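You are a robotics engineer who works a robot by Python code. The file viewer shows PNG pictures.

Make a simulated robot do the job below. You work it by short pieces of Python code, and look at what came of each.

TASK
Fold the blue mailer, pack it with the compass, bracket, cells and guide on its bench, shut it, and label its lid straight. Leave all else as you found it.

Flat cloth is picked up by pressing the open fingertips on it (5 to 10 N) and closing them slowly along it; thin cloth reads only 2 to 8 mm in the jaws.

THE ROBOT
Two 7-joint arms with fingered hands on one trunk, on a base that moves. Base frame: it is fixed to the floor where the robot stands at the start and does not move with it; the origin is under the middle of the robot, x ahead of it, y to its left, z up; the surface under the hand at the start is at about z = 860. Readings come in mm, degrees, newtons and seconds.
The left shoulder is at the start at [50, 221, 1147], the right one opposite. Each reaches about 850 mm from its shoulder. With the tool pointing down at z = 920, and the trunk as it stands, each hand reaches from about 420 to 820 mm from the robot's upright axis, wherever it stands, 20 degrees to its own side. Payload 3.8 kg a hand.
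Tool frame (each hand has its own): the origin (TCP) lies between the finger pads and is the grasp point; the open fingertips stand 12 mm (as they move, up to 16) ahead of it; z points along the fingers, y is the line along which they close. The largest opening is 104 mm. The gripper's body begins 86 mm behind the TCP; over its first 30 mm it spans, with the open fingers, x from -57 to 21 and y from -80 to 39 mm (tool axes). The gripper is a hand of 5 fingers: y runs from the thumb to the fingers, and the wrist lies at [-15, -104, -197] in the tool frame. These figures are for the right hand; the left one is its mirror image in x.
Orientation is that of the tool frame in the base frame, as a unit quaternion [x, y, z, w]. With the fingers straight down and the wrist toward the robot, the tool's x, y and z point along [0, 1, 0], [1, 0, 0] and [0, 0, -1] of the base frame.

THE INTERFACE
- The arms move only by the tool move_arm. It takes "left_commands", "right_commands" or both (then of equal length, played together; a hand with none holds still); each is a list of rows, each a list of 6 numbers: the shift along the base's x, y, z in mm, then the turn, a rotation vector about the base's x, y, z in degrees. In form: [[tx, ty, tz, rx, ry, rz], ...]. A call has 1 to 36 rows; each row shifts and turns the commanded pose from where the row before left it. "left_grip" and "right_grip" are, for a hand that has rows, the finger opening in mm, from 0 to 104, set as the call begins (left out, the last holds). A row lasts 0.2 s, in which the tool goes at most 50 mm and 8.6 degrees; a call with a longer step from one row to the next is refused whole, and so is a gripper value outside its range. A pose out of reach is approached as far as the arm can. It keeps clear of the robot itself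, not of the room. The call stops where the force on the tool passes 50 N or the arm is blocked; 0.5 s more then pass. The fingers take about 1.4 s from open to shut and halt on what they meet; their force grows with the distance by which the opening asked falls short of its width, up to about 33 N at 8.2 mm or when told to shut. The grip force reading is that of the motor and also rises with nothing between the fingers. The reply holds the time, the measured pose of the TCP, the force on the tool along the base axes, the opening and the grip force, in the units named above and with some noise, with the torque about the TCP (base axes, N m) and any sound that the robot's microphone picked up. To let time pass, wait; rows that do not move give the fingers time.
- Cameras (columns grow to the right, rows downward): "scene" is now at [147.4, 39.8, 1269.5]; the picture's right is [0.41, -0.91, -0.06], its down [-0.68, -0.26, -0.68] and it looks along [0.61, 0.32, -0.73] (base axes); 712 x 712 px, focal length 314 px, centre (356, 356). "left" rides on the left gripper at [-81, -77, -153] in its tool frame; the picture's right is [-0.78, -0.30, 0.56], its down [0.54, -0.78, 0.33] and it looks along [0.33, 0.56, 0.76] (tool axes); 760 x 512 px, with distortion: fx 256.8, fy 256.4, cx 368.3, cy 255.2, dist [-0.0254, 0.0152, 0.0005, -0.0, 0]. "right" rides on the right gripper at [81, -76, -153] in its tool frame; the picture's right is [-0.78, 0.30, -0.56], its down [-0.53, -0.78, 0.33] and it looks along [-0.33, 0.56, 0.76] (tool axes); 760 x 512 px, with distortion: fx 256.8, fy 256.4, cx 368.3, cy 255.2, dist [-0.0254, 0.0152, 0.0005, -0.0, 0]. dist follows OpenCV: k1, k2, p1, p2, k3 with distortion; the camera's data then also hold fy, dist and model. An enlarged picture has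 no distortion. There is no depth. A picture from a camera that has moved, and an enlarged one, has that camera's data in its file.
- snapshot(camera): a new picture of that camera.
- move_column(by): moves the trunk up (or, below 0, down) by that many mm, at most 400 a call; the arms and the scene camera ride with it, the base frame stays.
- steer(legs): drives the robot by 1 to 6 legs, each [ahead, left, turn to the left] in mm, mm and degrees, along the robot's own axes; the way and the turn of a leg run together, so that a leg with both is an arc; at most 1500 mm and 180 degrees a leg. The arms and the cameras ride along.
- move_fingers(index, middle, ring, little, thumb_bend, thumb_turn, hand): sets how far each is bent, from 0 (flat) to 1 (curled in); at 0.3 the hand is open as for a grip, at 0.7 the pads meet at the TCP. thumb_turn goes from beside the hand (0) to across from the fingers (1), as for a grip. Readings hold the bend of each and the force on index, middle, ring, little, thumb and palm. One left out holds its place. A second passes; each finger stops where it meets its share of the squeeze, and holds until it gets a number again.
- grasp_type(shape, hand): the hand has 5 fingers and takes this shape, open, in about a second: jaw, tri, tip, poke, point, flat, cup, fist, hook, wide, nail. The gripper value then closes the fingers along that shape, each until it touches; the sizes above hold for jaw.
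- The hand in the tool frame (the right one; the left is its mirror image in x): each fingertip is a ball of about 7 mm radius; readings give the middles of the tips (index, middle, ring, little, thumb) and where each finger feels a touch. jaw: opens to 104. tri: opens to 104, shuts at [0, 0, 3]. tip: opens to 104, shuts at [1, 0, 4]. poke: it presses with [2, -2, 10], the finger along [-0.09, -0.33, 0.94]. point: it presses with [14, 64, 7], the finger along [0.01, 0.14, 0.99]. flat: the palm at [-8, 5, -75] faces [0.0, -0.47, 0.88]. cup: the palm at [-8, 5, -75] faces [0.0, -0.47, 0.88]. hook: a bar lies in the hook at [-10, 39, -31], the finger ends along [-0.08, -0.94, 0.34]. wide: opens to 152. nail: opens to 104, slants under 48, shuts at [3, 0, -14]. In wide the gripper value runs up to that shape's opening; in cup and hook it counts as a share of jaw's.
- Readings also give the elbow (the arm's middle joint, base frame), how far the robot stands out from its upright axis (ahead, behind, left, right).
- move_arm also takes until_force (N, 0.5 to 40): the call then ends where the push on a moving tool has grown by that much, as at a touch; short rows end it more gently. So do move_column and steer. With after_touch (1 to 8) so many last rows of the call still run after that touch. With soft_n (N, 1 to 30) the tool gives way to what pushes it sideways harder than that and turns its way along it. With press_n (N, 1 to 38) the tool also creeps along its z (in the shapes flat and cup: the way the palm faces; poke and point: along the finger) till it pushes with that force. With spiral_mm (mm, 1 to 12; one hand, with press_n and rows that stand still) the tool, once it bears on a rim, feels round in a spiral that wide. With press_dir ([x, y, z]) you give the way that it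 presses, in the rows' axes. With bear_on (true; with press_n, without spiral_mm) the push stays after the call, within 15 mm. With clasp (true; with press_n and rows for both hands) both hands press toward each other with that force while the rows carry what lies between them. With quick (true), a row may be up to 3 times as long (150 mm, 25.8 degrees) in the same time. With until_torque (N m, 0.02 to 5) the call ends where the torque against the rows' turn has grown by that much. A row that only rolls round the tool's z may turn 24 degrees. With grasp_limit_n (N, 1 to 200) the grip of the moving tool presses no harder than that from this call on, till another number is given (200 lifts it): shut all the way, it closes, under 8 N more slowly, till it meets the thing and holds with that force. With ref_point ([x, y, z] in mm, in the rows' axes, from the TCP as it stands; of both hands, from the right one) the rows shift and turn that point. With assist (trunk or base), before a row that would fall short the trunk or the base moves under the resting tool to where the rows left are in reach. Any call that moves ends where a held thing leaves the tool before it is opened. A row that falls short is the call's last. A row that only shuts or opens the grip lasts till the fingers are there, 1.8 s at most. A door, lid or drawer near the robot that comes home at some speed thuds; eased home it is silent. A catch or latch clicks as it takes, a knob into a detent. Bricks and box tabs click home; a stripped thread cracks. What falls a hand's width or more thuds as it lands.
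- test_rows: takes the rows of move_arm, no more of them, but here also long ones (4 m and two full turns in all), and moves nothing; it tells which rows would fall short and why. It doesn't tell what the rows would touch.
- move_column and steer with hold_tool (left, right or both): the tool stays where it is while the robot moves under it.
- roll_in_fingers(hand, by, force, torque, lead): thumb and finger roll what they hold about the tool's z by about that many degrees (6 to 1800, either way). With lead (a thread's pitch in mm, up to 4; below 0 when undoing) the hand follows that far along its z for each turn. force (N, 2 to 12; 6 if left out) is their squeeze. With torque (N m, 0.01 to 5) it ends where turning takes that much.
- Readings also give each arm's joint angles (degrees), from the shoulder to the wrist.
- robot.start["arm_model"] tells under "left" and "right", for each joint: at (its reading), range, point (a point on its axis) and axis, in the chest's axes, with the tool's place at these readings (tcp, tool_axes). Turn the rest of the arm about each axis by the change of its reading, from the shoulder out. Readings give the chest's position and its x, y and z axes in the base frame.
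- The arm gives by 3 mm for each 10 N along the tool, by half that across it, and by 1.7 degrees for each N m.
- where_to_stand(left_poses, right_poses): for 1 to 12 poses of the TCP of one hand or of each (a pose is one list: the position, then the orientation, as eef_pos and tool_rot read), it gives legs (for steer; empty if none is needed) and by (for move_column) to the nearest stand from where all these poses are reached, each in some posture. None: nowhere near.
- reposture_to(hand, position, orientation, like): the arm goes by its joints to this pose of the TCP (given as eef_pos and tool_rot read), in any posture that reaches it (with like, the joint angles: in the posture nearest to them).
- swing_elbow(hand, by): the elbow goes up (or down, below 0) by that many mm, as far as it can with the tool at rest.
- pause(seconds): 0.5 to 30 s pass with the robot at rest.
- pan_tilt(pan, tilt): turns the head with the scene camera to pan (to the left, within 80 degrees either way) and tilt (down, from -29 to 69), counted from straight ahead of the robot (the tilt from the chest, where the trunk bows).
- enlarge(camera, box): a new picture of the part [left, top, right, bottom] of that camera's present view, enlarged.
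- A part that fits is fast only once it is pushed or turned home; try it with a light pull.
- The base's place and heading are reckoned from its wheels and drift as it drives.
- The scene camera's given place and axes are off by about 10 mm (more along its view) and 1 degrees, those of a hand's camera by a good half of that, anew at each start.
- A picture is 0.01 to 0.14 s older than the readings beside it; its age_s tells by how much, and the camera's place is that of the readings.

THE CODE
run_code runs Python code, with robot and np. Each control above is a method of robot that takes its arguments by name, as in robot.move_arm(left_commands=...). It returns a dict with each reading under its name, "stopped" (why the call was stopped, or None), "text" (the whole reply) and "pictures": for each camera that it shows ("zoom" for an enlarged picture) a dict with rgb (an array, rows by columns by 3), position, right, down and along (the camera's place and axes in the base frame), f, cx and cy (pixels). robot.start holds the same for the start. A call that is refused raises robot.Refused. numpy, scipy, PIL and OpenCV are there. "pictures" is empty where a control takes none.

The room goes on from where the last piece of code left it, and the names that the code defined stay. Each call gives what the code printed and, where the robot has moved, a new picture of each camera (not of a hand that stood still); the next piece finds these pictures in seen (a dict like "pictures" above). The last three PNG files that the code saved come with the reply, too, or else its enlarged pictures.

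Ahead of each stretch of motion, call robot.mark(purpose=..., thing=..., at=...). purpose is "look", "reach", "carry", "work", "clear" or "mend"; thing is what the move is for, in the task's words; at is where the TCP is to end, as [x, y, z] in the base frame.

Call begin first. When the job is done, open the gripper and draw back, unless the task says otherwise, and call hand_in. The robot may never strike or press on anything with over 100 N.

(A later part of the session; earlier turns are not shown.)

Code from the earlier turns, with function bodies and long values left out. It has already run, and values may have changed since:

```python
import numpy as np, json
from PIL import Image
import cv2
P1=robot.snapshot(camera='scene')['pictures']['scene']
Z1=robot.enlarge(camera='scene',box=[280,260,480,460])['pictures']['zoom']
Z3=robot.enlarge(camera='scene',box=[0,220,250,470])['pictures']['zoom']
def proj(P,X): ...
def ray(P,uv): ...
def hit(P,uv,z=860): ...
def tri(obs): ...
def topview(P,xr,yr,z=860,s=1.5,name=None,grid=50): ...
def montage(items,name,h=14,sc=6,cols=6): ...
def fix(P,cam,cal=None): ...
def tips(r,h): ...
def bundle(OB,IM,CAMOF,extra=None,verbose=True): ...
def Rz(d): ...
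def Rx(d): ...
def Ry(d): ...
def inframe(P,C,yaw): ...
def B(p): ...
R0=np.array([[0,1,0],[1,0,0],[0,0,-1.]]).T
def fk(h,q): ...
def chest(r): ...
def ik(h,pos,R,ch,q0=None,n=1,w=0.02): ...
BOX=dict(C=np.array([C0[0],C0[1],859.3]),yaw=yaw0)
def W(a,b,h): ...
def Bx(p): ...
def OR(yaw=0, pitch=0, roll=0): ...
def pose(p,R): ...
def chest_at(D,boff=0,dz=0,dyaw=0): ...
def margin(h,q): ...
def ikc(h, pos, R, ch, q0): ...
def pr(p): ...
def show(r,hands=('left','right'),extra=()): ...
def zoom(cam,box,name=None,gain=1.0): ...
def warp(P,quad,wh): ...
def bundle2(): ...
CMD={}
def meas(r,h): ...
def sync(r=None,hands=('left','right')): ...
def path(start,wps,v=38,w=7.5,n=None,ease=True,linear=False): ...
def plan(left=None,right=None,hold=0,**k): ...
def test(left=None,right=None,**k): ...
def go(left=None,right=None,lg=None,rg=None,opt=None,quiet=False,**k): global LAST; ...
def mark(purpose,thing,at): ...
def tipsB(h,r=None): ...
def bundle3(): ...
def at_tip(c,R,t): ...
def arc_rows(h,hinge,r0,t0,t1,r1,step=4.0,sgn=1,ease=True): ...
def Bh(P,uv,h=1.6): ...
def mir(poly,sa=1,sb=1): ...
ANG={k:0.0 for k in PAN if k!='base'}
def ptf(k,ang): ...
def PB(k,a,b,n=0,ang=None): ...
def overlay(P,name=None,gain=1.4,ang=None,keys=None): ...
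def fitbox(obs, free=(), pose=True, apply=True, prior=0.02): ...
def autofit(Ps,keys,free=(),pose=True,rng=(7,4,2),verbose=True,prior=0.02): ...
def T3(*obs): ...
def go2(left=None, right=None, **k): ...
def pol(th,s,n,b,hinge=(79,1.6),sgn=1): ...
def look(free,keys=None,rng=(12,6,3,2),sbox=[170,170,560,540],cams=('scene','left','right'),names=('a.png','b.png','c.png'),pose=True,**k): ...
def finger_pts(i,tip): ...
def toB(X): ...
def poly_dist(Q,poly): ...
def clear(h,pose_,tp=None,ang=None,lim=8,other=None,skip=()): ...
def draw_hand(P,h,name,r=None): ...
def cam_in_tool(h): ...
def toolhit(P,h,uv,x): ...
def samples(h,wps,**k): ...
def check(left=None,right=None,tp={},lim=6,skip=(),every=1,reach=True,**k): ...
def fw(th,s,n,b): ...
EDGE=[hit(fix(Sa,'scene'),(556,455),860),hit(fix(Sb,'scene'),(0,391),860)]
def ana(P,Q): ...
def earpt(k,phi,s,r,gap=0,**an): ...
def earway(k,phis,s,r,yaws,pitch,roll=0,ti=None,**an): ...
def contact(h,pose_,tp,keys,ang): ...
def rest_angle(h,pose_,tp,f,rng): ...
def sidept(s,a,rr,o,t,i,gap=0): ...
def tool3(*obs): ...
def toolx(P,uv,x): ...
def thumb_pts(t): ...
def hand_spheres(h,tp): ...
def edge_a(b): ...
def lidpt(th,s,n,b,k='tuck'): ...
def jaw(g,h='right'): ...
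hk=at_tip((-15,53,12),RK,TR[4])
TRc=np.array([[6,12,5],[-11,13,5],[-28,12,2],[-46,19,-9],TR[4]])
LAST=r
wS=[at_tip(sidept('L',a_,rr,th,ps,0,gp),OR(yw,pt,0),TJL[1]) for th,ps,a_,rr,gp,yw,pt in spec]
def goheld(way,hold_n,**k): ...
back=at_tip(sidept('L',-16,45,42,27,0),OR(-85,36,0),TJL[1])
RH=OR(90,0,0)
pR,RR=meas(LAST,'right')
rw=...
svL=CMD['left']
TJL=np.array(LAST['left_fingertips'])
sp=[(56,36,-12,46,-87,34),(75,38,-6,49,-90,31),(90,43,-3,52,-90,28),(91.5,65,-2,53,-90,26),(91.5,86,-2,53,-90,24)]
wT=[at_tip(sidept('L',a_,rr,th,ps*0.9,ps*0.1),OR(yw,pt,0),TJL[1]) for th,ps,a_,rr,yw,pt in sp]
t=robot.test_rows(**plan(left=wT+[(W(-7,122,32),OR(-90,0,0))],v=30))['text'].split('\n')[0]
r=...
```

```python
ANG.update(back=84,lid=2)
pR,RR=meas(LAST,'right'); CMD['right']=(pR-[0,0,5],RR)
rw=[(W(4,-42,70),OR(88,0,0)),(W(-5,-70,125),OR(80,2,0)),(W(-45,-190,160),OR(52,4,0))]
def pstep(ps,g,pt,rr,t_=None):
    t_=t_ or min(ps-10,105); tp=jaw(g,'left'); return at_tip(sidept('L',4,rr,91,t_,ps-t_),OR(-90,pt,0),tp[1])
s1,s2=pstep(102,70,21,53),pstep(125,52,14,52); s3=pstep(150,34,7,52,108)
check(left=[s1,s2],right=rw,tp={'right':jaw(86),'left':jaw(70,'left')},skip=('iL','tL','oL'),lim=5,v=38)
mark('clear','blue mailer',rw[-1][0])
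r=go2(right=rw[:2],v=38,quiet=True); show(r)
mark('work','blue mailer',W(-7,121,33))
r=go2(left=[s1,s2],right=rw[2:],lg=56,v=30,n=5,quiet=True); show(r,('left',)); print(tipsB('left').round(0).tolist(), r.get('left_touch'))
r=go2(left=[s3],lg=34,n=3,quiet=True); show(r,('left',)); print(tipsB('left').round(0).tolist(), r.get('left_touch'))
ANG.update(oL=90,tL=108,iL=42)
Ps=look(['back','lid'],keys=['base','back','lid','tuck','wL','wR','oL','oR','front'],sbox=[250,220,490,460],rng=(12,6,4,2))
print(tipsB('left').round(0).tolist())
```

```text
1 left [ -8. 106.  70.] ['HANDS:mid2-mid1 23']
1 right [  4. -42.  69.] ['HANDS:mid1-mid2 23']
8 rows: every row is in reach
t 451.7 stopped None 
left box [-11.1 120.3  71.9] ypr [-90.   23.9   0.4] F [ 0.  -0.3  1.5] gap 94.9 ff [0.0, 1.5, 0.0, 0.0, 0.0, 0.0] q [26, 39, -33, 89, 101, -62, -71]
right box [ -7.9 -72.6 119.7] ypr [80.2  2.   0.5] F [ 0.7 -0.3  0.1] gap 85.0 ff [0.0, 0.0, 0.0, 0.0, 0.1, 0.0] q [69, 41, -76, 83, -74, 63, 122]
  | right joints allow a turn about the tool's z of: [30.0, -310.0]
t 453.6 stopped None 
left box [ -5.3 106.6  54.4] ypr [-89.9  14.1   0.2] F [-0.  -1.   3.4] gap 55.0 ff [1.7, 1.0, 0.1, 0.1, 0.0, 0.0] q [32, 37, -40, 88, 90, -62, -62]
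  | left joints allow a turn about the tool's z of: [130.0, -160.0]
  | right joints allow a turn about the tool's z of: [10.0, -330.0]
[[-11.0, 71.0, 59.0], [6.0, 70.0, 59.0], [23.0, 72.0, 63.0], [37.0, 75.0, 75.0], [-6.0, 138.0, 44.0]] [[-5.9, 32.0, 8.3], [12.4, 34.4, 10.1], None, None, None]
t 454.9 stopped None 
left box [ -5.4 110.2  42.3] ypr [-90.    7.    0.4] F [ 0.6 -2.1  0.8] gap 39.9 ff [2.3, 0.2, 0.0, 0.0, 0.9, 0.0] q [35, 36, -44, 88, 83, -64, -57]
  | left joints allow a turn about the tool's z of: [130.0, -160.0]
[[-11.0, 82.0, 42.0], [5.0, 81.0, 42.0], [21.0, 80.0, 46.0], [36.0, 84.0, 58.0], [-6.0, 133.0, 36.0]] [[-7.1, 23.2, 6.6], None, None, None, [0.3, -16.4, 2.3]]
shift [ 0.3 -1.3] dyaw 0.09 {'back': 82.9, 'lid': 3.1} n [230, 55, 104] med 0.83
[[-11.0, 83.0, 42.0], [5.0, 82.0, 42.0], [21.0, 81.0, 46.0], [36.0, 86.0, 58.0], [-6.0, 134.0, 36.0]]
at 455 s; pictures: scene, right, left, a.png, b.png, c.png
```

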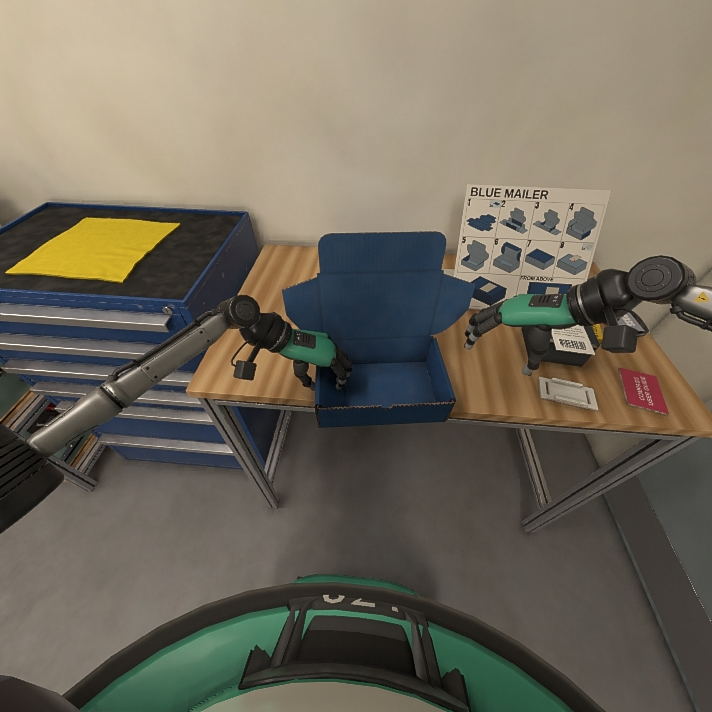

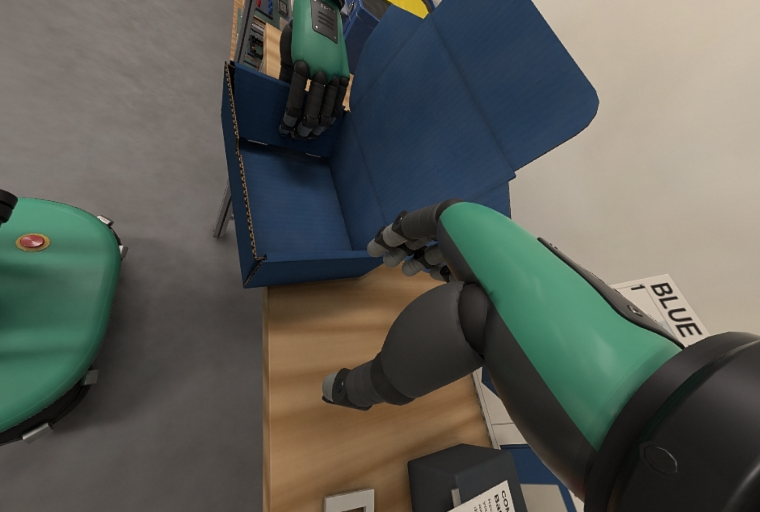

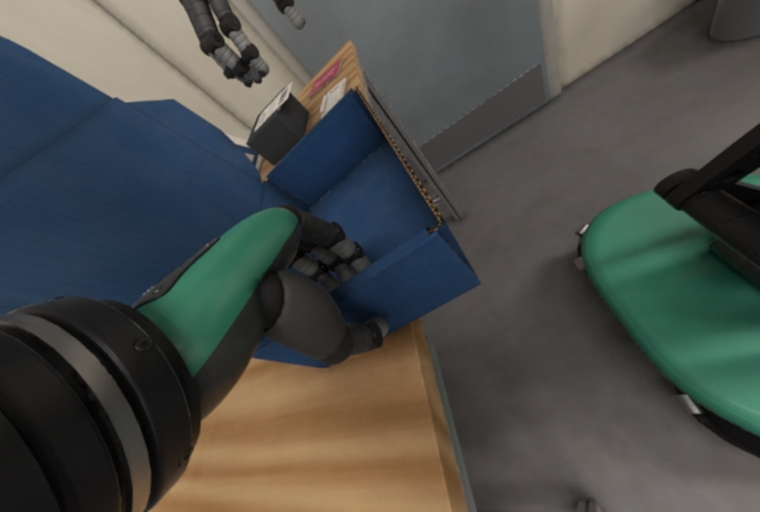

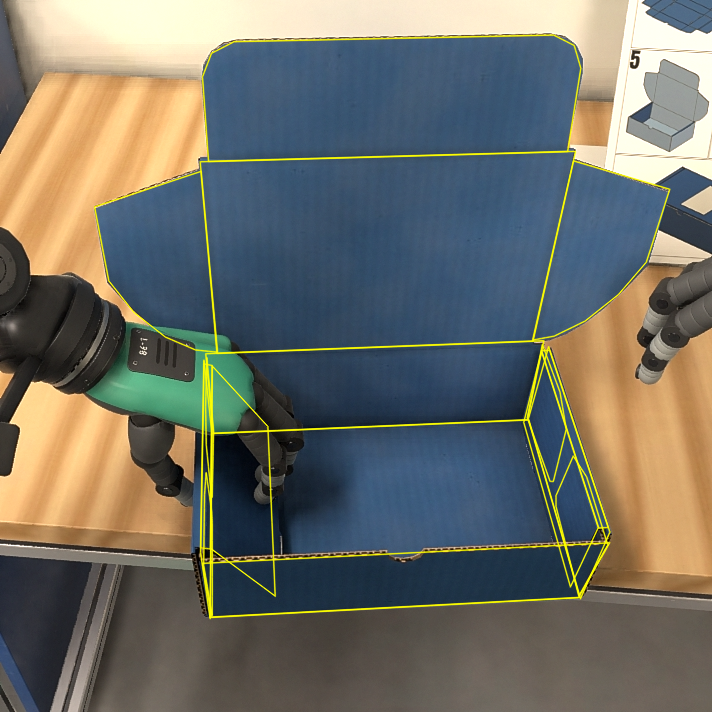

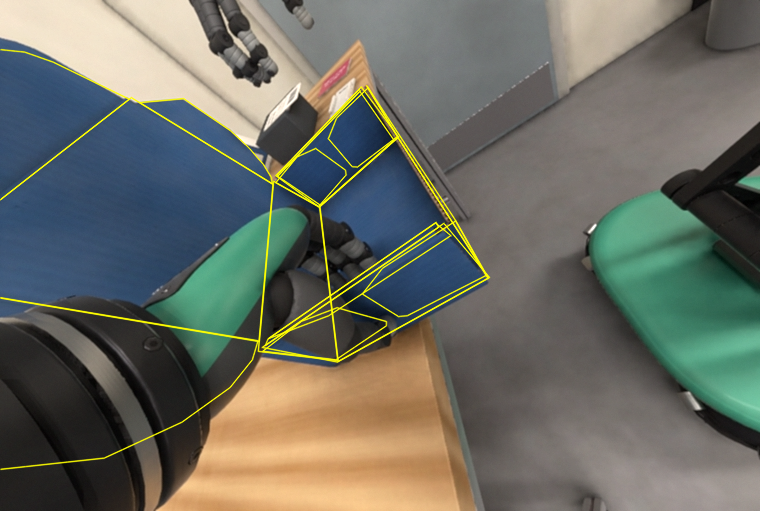

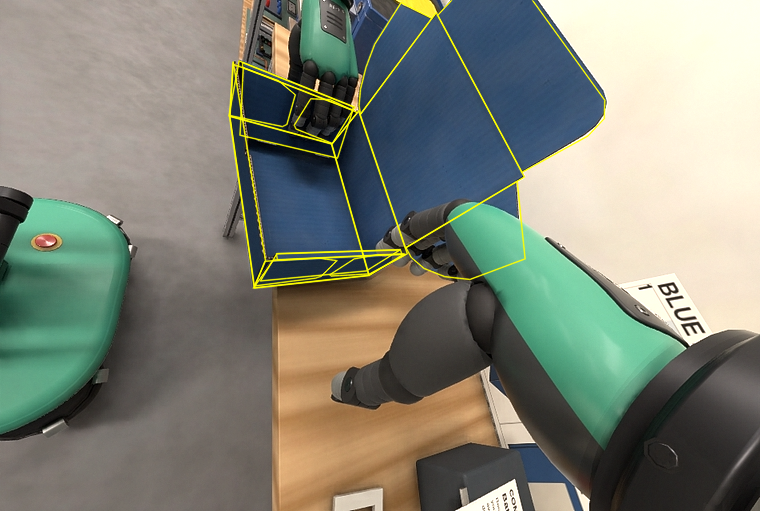

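```python
print(edge_a([120]))
mark('work','blue mailer',W(0,120,32))
r=go2(left=[(W(0,114,33),OR(-90,3,0))],lg=30,n=2,quiet=True); show(r,('left',)); print(tipsB('left').round(0).tolist())
r=go2(left=[(W(0,120.5,34),OR(-90,9,0))],lg=0,n=3,hold=2,opt=dict(grasp_limit_n=200),quiet=True); show(r,('left',)); print(tipsB('left').round(0).tolist())
if r['left_finger_gap']<17:
    r=go2(left=[(CMD['left'][0]-[0,0,2],OR(-90,-2,0))],n=3,hold=3,opt=dict(press_n=18,press_dir=[0,0,-1]),quiet=True); show(r,('left',)); print(tipsB('left').round(0).tolist())
Zr=zoom('right',[220,50,380,180],'a.png',2.6); Zs=zoom('scene',[290,320,470,440],'b.png',1.8)
```

```text
[-17.2]
t 456.0 stopped None 
left box [  2.9 116.5  33.6] ypr [-90.2   3.1   0.4] F [-0.5  1.2  2.6] gap 30.2 ff [3.7, 0.5, 0.0, 0.1, 4.9, 0.0] q [38, 35, -46, 86, 80, -66, -55]
  | left joints allow a turn about the tool's z of: [130.0, -170.0]
[[-3.0, 97.0, 32.0], [15.0, 96.0, 33.0], [30.0, 92.0, 35.0], [46.0, 95.0, 47.0], [3.0, 130.0, 32.0]]
t 457.6 stopped None 
left box [  3.4 121.7  31.5] ypr [-90.    8.8   0.2] F [-0.7  0.4  1.1] gap 16.3 ff [9.8, 3.6, 0.1, 0.4, 14.2, 0.0] q [34, 36, -42, 85, 86, -64, -62]
  | left joints allow a turn about the tool's z of: [130.0, -170.0]
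[[-2.0, 108.0, 30.0], [14.0, 107.0, 31.0], [31.0, 106.0, 35.0], [46.0, 108.0, 47.0], [3.0, 126.0, 31.0]]
t 458.9 stopped None 
left box [  2.2 121.1  30.9] ypr [-90.   -1.2   0.5] F [-1.   2.7 17.5] gap 12.2 ff [17.0, 7.4, 2.5, 1.2, 30.7, 0.0] q [39, 35, -48, 86, 76, -68, -52]
  | left joints allow a turn about the tool's z of: [130.0, -170.0]
[[-1.0, 109.0, 27.0], [13.0, 109.0, 29.0], [30.0, 110.0, 32.0], [44.0, 110.0, 44.0], [1.0, 127.0, 31.0]]
at 459 s; pictures: scene, left, a.png, b.png
```

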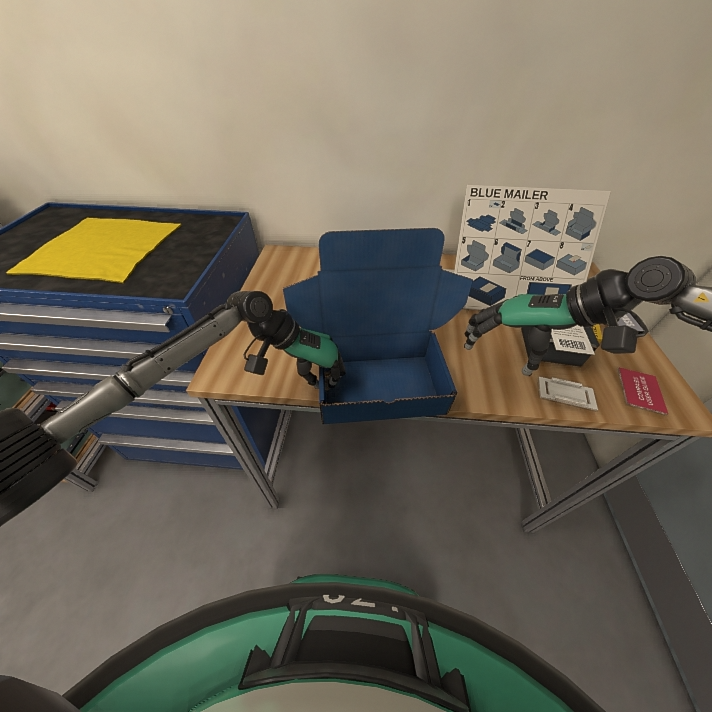

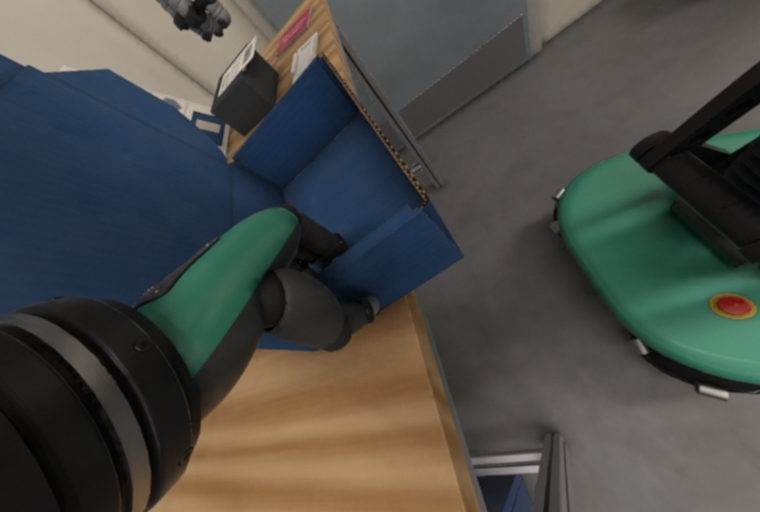

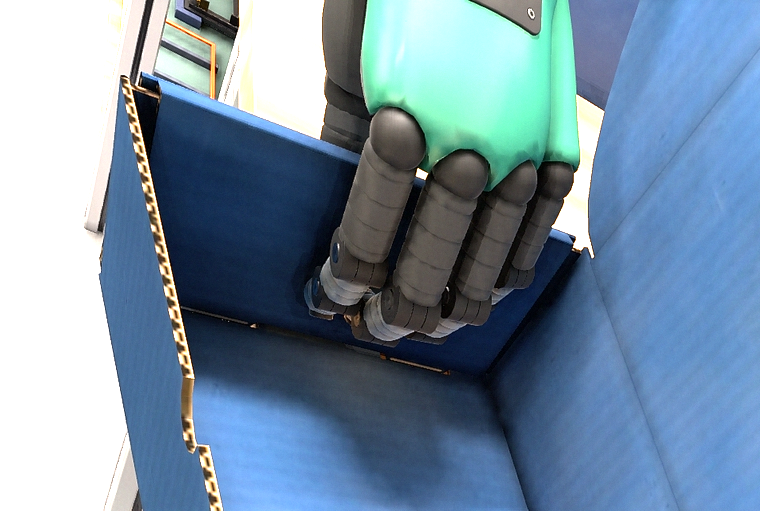

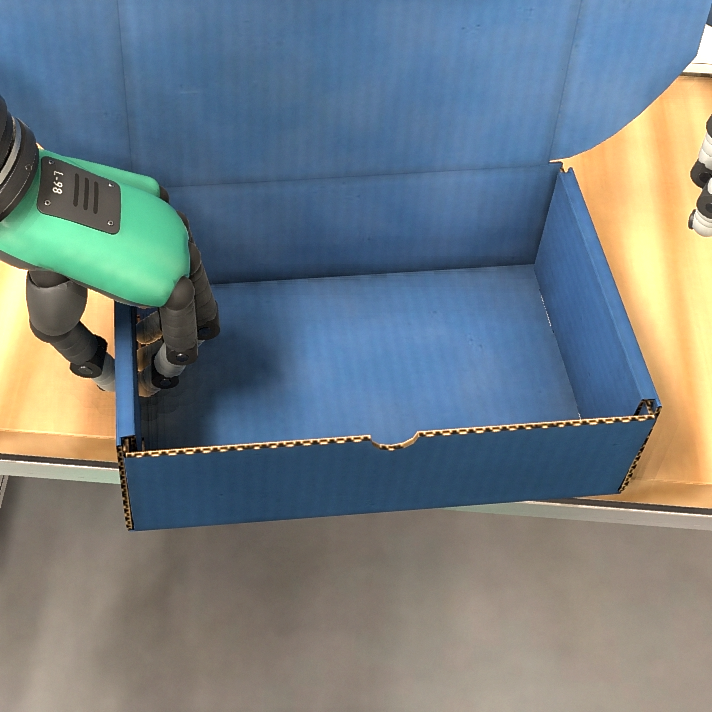

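```python
print(LAST.get('heard'),LAST['left_touch'],LAST['left_mean force'])
Zr=zoom('right',[245,115,295,149],'a.png',3.5); Zr2=zoom('right',[285,125,335,159],'b.png',3.5); Zs=zoom('scene',[305,380,345,420],'c.png',2.0)
```

```text
None [[-4.4, 8.4, 3.6], [11.3, 7.5, 2.6], [27.2, 7.1, -1.2], [41.6, 6.7, -12.2], [-0.8, -2.0, 0.1]] [-2.66, 2.7, 18.68]
at 459 s; pictures: a.png, b.png, c.png
```

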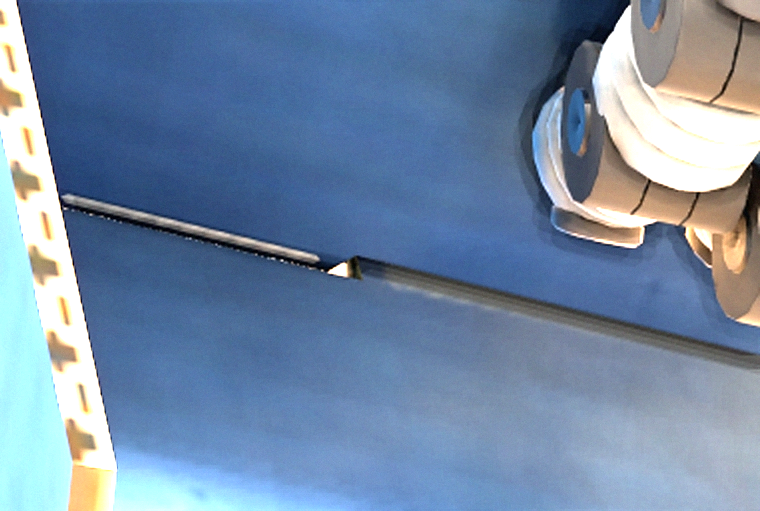

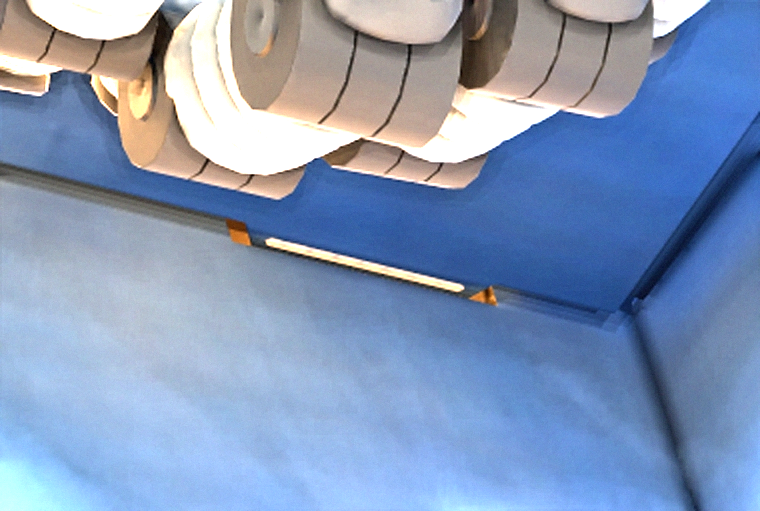

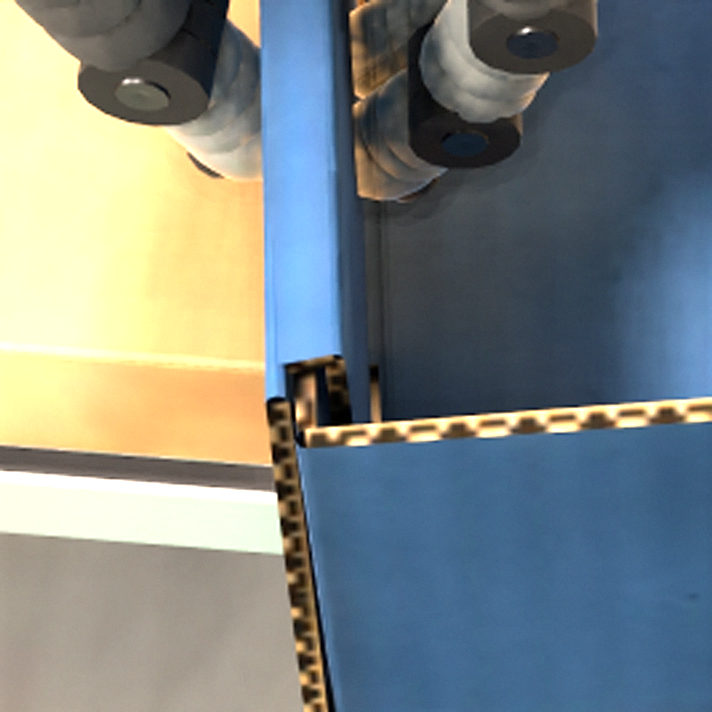

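```python
mark('work','blue mailer',W(2,121,28))
r=go2(left=[(CMD['left'][0]-[0,0,1.5],OR(-90,-8,0))],n=3,hold=3,opt=dict(press_n=27,press_dir=[0,0,-1]),quiet=True); show(r,('left',)); print(tipsB('left').round(0).tolist(),r.get('heard'))
Zr=zoom('right',[245,115,295,149],'a.png',3.5); Zr2=zoom('right',[285,125,335,159],'b.png',3.5); Zs=zoom('scene',[305,380,345,420],'c.png',2.0)
```

```text
t 460.3 stopped None 
left box [  2.7 121.3  29.6] ypr [-90.4  -7.9   0.2] F [-2.8  3.5 26.7] gap 11.6 ff [18.6, 7.5, 2.7, 0.0, 32.2, 0.0] q [43, 32, -51, 84, 71, -72, -48]
  | left joints allow a turn about the tool's z of: [80.0, -160.0]
  | heard: click, click
[[-1.0, 110.0, 27.0], [13.0, 111.0, 27.0], [30.0, 110.0, 29.0], [44.0, 109.0, 42.0], [2.0, 128.0, 30.0]] click, click
at 460 s; pictures: scene, left, a.png, b.png, c.png
```

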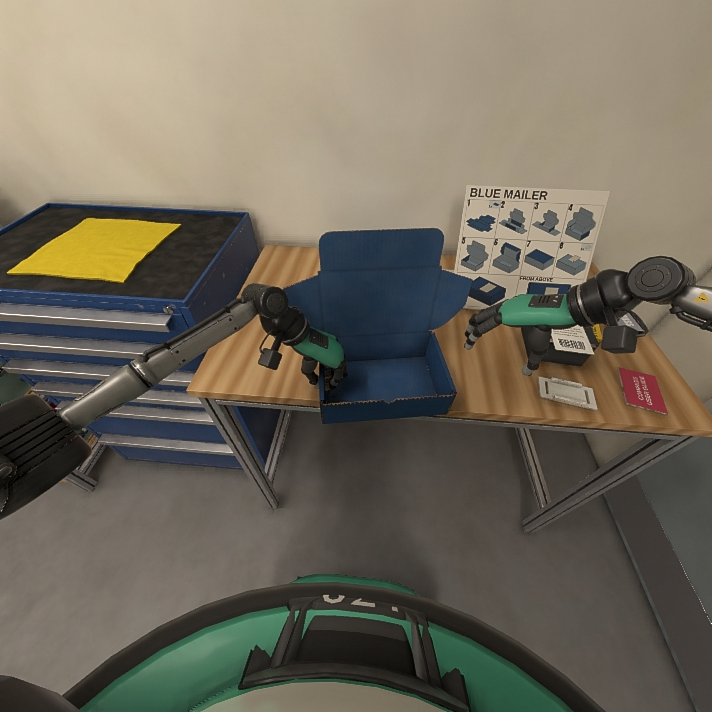

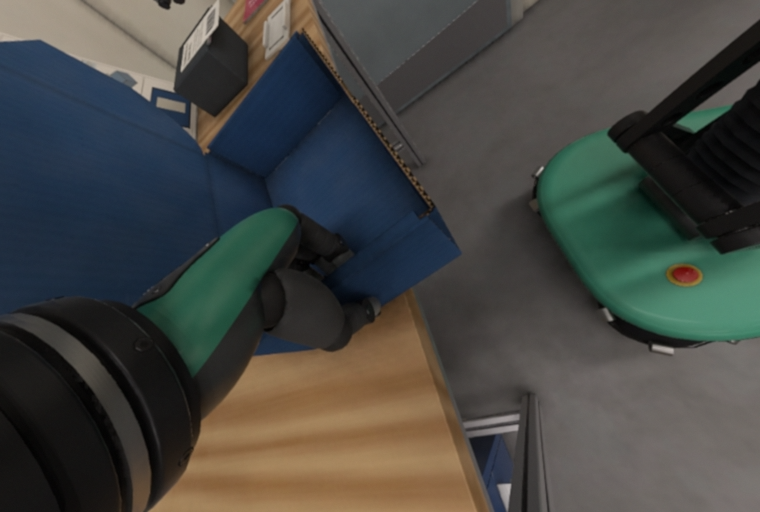

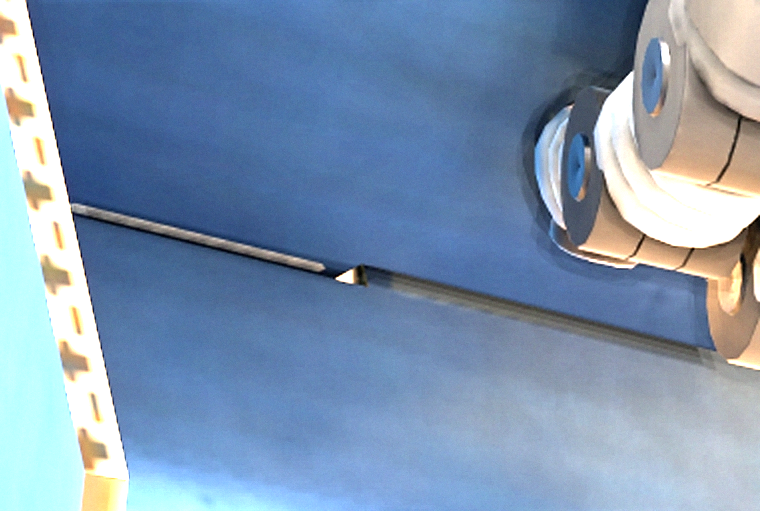

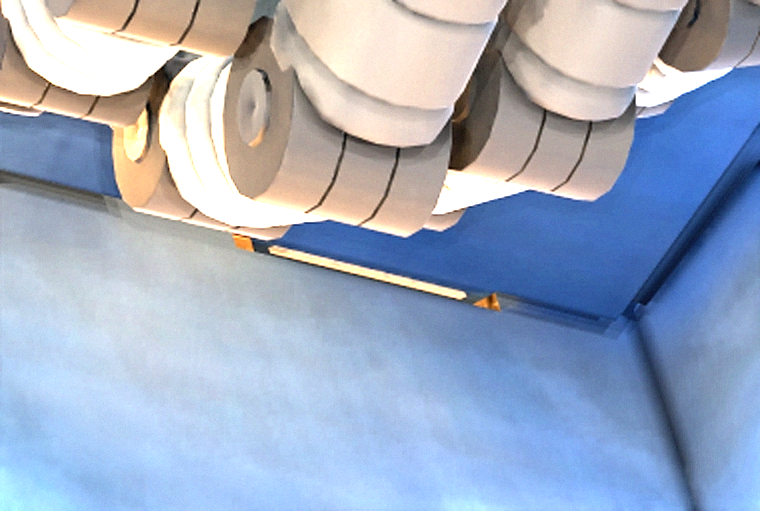

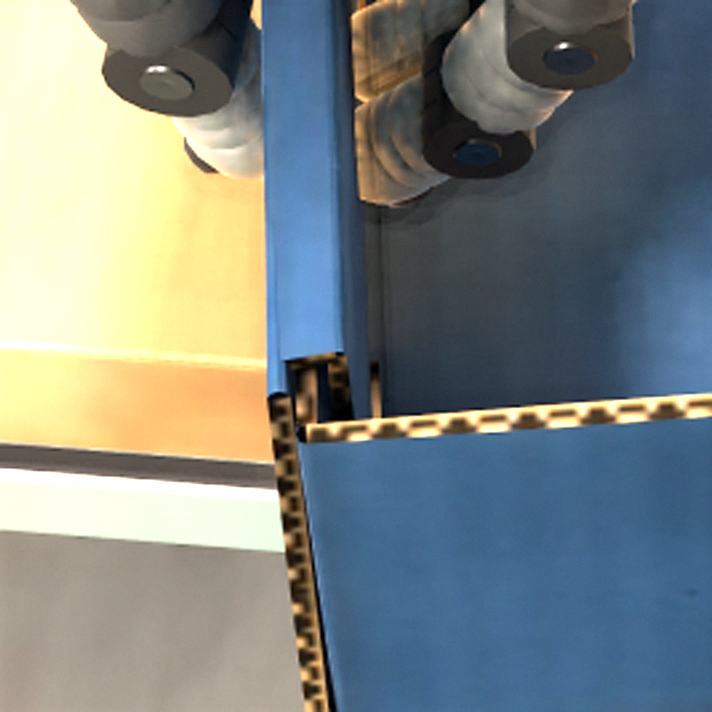

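```python
ANG.update(oL=89,tL=90,iL=90,eFL=90,eBL=90,oR=88)
BOX['C']=W(6,-3,0)
Ps=look(['back','lid','front'],keys=['base','back','lid','tuck','wL','wR','oL','oR','front'],sbox=[250,210,500,460],rng=(14,8,4,2),names=('a.png',None,None))
e0,e1=[np.array(e,float) for e in EDGE]; vv=(e1-e0)/np.linalg.norm(e1-e0); uu=np.array([vv[1],-vv[0],0]); O=e0+vv*((BOX['C']-e0)@vv); BY=np.degrees(np.arctan2(uu[1],uu[0]))
def U(p): return np.round([(np.array(p,float)-O)@uu,(np.array(p,float)-O)@vv,np.array(p,float)[2]-860],1)
def UW(u,v,h): return O+uu*u+vv*v+[0,0,h]
print('bench yaw',BY,'box',U(BOX['C']),BOX['yaw'],'robot',U([*LAST['robot x, y, heading'][:2],860]),'chest',U(LAST['chest position']))
for nm,p in dict(stand=(688,7),disp=(540,-190),bracket=(390,-160),guide=(380,-325),cells=(565,-325),compass=(600,-430)).items(): print(nm,U([*p,860]))
Z=zoom('scene',[500,270,712,482],'b.png',1.2)
S=[v for k,v in globals().items() if isinstance(v,dict) and 'rgb' in v and 'position' in v]
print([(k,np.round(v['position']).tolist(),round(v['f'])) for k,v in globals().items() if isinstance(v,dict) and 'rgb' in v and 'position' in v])
```

```text
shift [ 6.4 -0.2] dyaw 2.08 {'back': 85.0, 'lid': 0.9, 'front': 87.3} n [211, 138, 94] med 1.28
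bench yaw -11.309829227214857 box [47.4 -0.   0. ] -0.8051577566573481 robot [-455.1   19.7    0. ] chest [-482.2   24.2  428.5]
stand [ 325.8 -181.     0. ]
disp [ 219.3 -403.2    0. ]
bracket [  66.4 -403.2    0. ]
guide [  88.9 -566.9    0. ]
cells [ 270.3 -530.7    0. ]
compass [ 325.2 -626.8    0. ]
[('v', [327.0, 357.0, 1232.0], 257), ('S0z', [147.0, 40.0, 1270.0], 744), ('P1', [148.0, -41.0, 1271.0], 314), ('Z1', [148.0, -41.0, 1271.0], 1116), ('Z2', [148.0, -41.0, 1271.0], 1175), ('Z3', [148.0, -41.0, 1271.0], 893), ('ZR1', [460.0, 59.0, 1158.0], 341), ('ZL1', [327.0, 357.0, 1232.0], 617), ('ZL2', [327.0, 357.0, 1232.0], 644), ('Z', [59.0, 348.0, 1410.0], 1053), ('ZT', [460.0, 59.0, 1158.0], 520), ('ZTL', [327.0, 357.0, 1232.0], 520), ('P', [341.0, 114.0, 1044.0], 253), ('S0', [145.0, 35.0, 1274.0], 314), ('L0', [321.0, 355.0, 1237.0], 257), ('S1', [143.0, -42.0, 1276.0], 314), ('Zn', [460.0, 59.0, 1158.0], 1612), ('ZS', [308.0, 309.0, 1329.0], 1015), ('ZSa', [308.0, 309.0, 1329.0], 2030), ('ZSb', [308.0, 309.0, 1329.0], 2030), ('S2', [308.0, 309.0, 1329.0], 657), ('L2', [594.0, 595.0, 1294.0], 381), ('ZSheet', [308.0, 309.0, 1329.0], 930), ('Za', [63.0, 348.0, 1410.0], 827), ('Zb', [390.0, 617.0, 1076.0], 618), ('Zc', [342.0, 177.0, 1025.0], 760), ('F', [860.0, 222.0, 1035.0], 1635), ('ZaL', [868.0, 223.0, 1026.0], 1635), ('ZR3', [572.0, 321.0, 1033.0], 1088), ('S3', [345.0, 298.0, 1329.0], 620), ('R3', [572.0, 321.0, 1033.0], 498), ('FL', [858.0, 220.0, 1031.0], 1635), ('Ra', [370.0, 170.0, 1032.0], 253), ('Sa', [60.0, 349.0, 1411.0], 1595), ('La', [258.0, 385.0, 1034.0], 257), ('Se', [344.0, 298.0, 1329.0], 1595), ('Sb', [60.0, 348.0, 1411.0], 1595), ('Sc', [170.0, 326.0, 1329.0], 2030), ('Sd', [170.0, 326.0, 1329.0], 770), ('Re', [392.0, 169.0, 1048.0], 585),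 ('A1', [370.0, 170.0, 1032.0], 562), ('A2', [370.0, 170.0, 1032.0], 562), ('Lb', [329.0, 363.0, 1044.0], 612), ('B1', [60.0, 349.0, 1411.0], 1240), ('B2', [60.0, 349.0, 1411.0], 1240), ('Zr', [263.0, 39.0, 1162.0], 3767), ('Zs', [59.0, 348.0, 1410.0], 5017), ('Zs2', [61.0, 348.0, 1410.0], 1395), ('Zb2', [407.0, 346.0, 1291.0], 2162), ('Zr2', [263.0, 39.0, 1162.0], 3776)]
at 460 s; pictures: a.png, b.png
```

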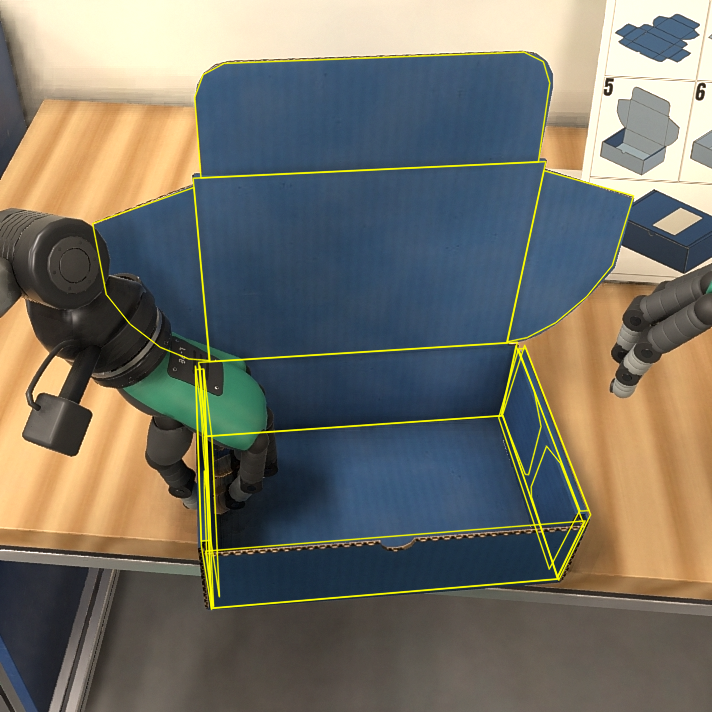

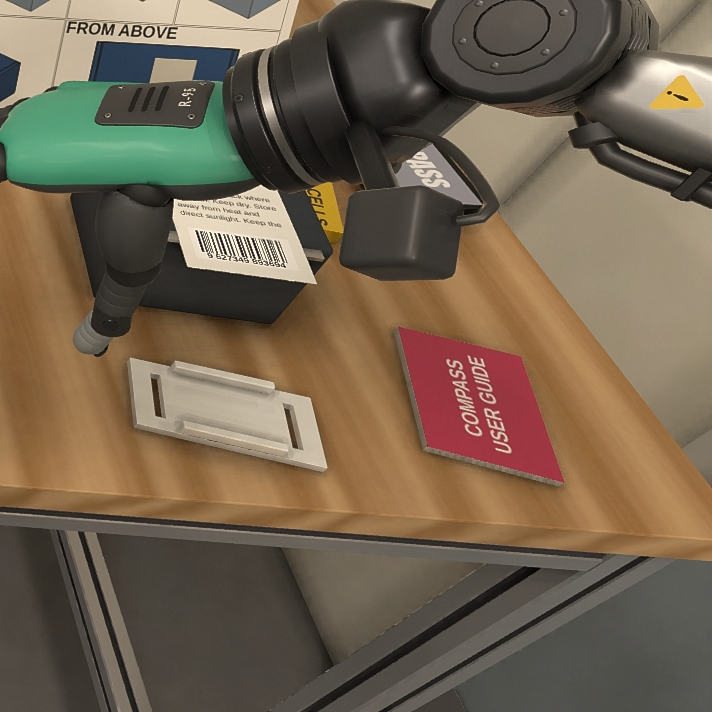

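```python
Image.fromarray(Z1['rgb']).save('a.png'); Image.fromarray(Z3['rgb']).save('b.png')
def benchview(P,ur,vr,h=0,s=1.4,name=None,gain=1.2):
    F=fix(P,P.get('cam','scene')); us=np.arange(ur[1],ur[0],-1/s); vs=np.arange(vr[1],vr[0],-1/s); A,B=np.meshgrid(us,vs,indexing='ij')
    X=O+A[...,None]*uu+B[...,None]*vv+[0,0,h]; uv=np.nan_to_num(proj(F,X).astype(np.float32)-0.5,nan=-10)
    im=np.ascontiguousarray(np.clip(cv2.remap(P['rgb'],uv[...,0],uv[...,1],cv2.INTER_CUBIC)*gain,0,255).astype(np.uint8)); ov=im.copy()
    for u in range(int(np.ceil(ur[0]/50))*50,int(ur[1])+1,50):
        r_=int(round((ur[1]-u)*s)); cv2.line(ov,(0,r_),(im.shape[1],r_),(255,255,255),1)
    for v in range(int(np.ceil(vr[0]/50))*50,int(vr[1])+1,50):
        c=int(round((vr[1]-v)*s)); cv2.line(ov,(c,0),(c,im.shape[0]),(255,255,255),1)
    im=cv2.addWeighted(im,0.75,ov,0.25,0)
    for u in range(int(np.ceil(ur[0]/50))*50,int(ur[1])+1,50): cv2.putText(im,str(u),(2,int((ur[1]-u)*s)-2),0,0.4,(255,255,0),1)
    for v in range(int(np.ceil(vr[0]/50))*50,int(vr[1])+1,50): cv2.putText(im,str(v),(int((vr[1]-v)*s)+2,12),0,0.4,(255,255,0),1)
    if name: Image.fromarray(im).save(name)
    return im
benchview(P1,(-20,520),(-760,-140),name='c.png')
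```

```text
at 460 s; pictures: a.png, b.png, c.png
```

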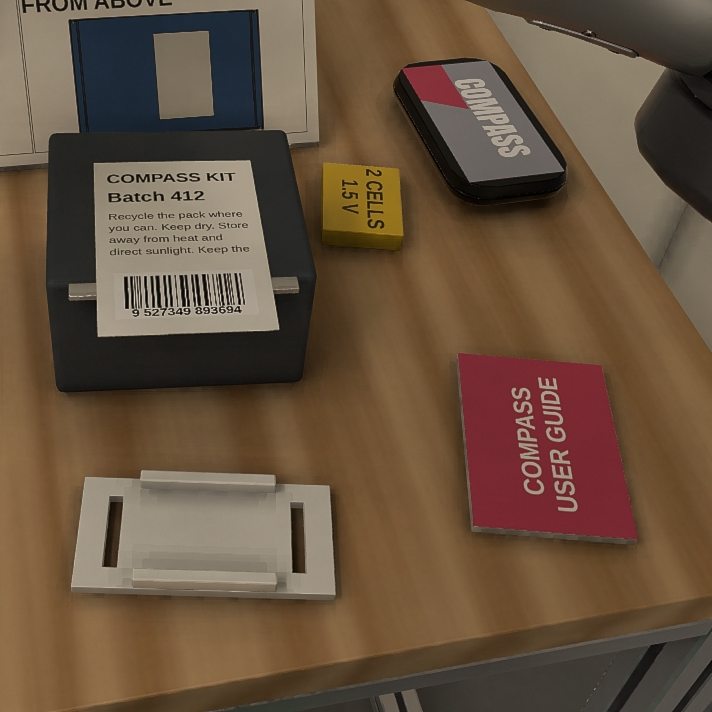

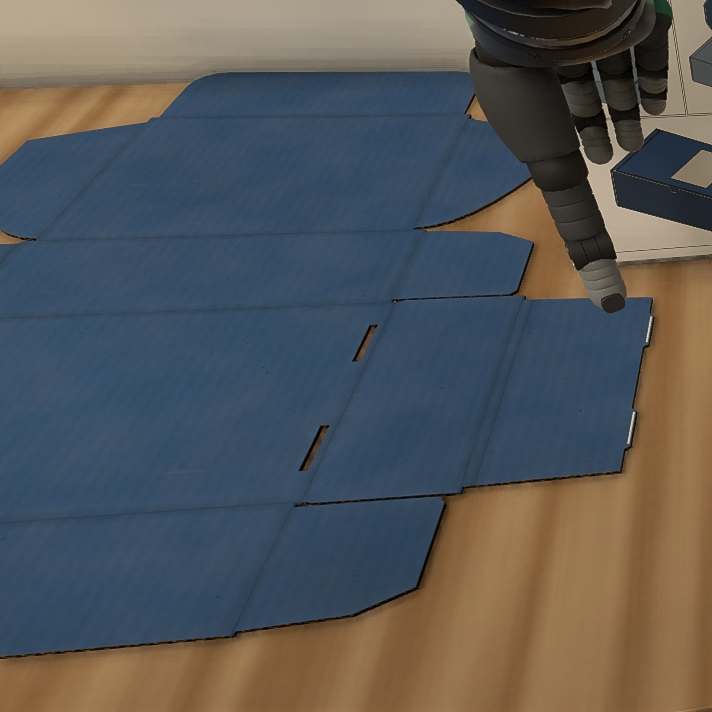

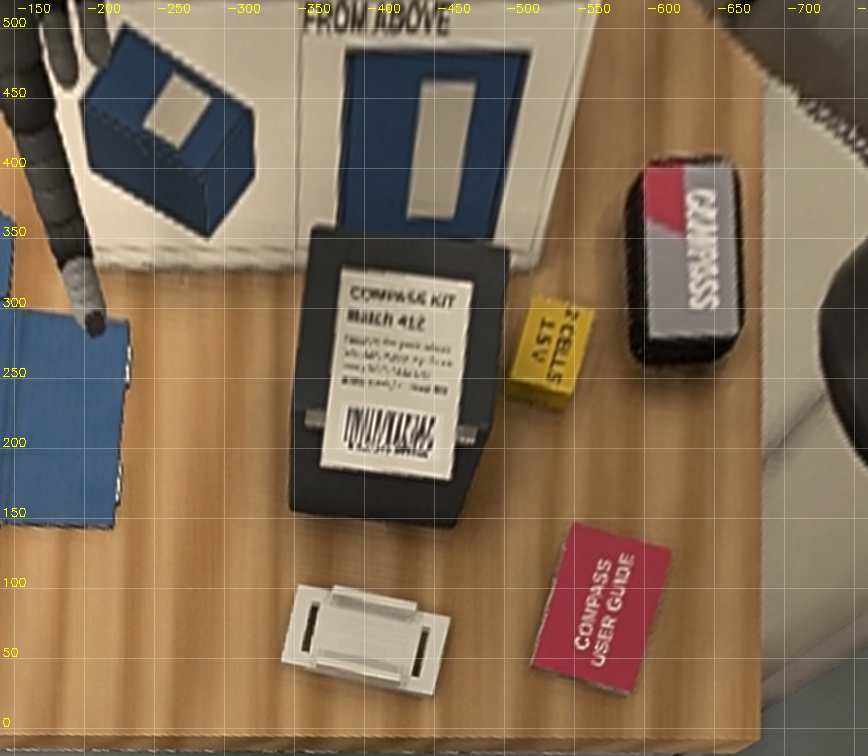

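```python
Z1['cam']='scene'
def Uh(P,uv,h): return U(hit(fix(P,P['cam']),uv,860+h))
def U3(*obs):
    X,e=tri([(fix(P,P['cam']),uv) for P,uv in obs]); return U(X),np.round(e,1)
print('guide',[U3((Z1,a),(Z,b)) for a,b in (((459,353),(398,327)),((602,364),(521,355)),((638,541),(563,484)),((475,527),(426,446)))])
print('bracket',[U3((Z1,a),(Z,b)) for a,b in (((85,478),(130,358)),((330,486),(312,398)),((336,595),(326,467)),((72,586),(135,427)))])
print('compass',[Uh(Z1,p,24) for p in ((403,68),(486,60),(563,172),(472,184))],'base',Uh(Z1,(500,204),0))
print('cells',[Uh(Z1,p,15) for p in ((324,163),(400,168),(404,236),(322,231))],Uh(Z1,(404,250),0))
print('label',[U3((Z1,a),(Z,b)) for a,b in (((98,336),(187,268)),((279,329),(316,283)))])
def UR(yaw=0,pitch=0,roll=0): return Rz(BY+yaw)@Ry(-pitch)@Rx(roll)@R0
print(np.round(UR(90,0,20)[:,2]@np.array([uu,vv,[0,0,1]]).T,2))
ps=dict(compass=pose(UW(322,-626,12),UR(88,0,-20)),cells=pose(UW(258,-525,11),UR(-14)),bracket=pose(UW(63,-400,11),UR(-10)),guide=pose(UW(85,-567,11),UR(74)),p1=pose(UW(130,-102,14),UR(90,0,-20)),p2=pose(UW(130,-195,120),UR(90)))
for ks in (list(ps),['compass','cells','p1','p2'],['bracket','guide','p1','p2'],['cells','bracket','guide','p1','p2']):
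    print(ks,robot.where_to_stand(right_poses=[ps[k] for k in ks])['text'])
q=np.zeros(7); print([np.round(p) for p in fk('right',[0,0,0,2,0,0,0])[2]])
```

```text
guide [(array([ 147.7, -547.8,    3.5]), array([2.4, 2.4])), (array([ 128.2, -618.5,    4.4]), array([2.9, 2.9])), (array([  24. , -586.5,    6.8]), array([2.7, 2.7])), (array([  45.7, -517.4,    5.3]), array([3.1, 3.1]))]
bracket [(array([ 100.5, -352.1,    6.5]), array([2.3, 2.3])), (array([  76. , -458.7,    8.1]), array([2.4, 2.4])), (array([  23.3, -446.7,    6.8]), array([3., 3.])), (array([  47.7, -340.6,    3.4]), array([1.2, 1.2]))]
compass [array([ 367.1, -585.3,   24. ]), array([ 369.5, -642.8,   24. ]), array([ 253. , -646.4,   24. ]), array([ 250. , -588.9,   24. ])] base [ 257.6 -614.7    0. ]
cells [array([ 291.1, -513.9,   15. ]), array([ 280.5, -557.1,   15. ]), array([ 222.8, -541. ,   15. ]), array([ 233.4, -497.2,   15. ])] [ 227.4 -545.     0. ]
label [(array([ 121.1, -363.4,   74.4]), array([1.5, 1.5])), (array([ 113.9, -439. ,   74.7]), array([2.4, 2.4]))]
[-0.34  0.   -0.94]
['compass', 'cells', 'bracket', 'guide', 'p1', 'p2'] legs: [[225.0, -375.0, 0.0], [0.0, 0.0, 15.0]]
by: 0.0
['compass', 'cells', 'p1', 'p2'] legs: [[300.0, -225.0, 0.0]]
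by: -100.0
['bracket', 'guide', 'p1', 'p2'] legs: [[150.0, -150.0, 0.0]]
by: -100.0
['cells', 'bracket', 'guide', 'p1', 'p2'] legs: [[150.0, -150.0, 0.0]]
by: -100.0
[array([  40., -152.,    0.]), array([  40., -221.,    0.]), array([  40., -221.,  -87.]), array([  69., -221., -292.]), array([  43., -221., -398.]), array([  51., -221., -621.]), array([  53., -221., -676.])]
at 460 s; pictures: scene
```

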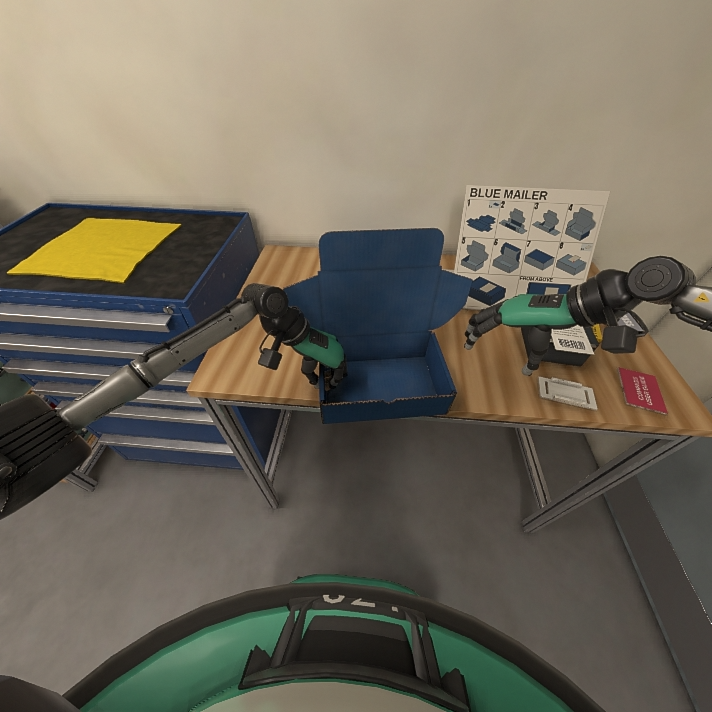

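```python
ch0=chest(LAST); rb0=np.array([*LAST['robot x, y, heading'][:2],0.]); hd0=LAST['robot x, y, heading'][2]
def chest_at(u,v,dh,dz=0):
    p=UW(u,v,0); p[2]=0; R=Rz(BY+dh-hd0); return (p+R@(ch0[0]-rb0)+[0,0,dz],R@ch0[1])
UB,VB=105,-135
tg=dict(compass=(UW(310,-616,12),UR(91,0,-18)),cells=(UW(257,-527,11),UR(-15)),bracket=(UW(62,-400,11),UR(-13)),guide=(UW(86,-567,11),UR(74)),p1=(UW(UB,VB+46,14),UR(90,0,-18)),p2=(UW(UB-5,VB-45,13),UR(90)),p2u=(UW(UB-5,VB-45,125),UR(90)))
q0=LAST['right_joint angles']; print(q0)
for st in ((-230,-355,15),(-230,-355,0),(-260,-380,15),(-250,-330,10),(-270,-400,25)):
    ch=chest_at(*st); print(st)
    for k,(p,R) in tg.items():
        e,q,m=ikc('right',p,R,ch,q0); print('  ',k,e,q.astype(int).tolist(),m)
```

```text
[65.9, 67.8, -73.1, 102.1, -76.8, 50.2, 142.5]
(-230, -355, 15)
   compass 0.0 [33, 73, -56, 82, -60, 44, 79] 62
   cells 0.0 [24, 62, -52, 115, 17, -72, 86] 29
   bracket 0.0 [-25, 15, -34, 133, -36, -86, 61] 11
   guide 0.0 [-16, 103, -36, 125, -47, 9, 101] 19
   p1 0.1 [27, 2, -60, 89, -163, 61, 162] 1
   p2 0.0 [22, 14, -48, 99, -139, 69, 154] 18
   p2u 0.0 [32, 14, -47, 110, -134, 82, 165] 7
(-230, -355, 0)
   compass 0.0 [54, 49, -68, 66, -69, 54, 79] 61
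   cells 0.0 [39, 44, -63, 103, 17, -72, 74] 41
   bracket 0.0 [-15, 12, -43, 126, -33, -85, 53] 18
   guide 0.0 [27, 77, -60, 117, -87, 38, 128] 27
   p1 0.0 [37, -8, -74, 78, -153, 55, 160] 11
   p2 0.0 [38, 6, -67, 87, -128, 62, 153] 19
   p2u 0.0 [120, -8, -135, 98, -12, 10, 127] 12
(-260, -380, 15)
   compass 0.0 [41, 66, -60, 76, -64, 47, 82] 68
   cells 0.0 [33, 56, -58, 108, 19, -73, 84] 36
   bracket 0.0 [-18, 10, -34, 127, -35, -88, 59] 17
   guide 0.0 [8, 92, -51, 122, -82, 21, 132] 22
   p1 0.1 [36, -1, -63, 79, -157, 56, 163] 7
   p2 0.0 [31, 12, -53, 90, -134, 65, 155] 17
   p2u 0.0 [40, 12, -50, 100, -130, 78, 164] 8
(-250, -330, 10)
   compass 0.0 [45, 62, -62, 68, -62, 53, 75] 62
   cells 0.0 [31, 58, -55, 107, 20, -69, 78] 37
   bracket 0.0 [-21, 17, -32, 132, -29, -84, 56] 12
   guide 0.0 [8, 92, -49, 118, -67, 26, 114] 26
   p1 0.0 [30, 3, -62, 88, -157, 59, 157] 7
   p2 0.0 [29, 16, -53, 96, -132, 66, 151] 21
   p2u 0.0 [38, 17, -51, 106, -126, 79, 162] 10
(-270, -400, 25)
   compass 0.0 [26, 79, -52, 83, -54, 38, 80] 61
   cells 0.0 [23, 65, -51, 112, 19, -74, 92] 32
   bracket 0.0 [-21, 9, -29, 129, -37, -89, 62] 15
   guide 0.0 [-13, 106, -42, 126, -7, 2, 68] 18
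   p1 0.1 [33, 3, -54, 82, -161, 58, 164] 3
   p2 0.0 [25, 14, -42, 93, -139, 67, 156] 16
   p2u 0.0 [33, 15, -40, 104, -135, 81, 165] 7
at 460 s; pictures: none, as the robot has not moved
```

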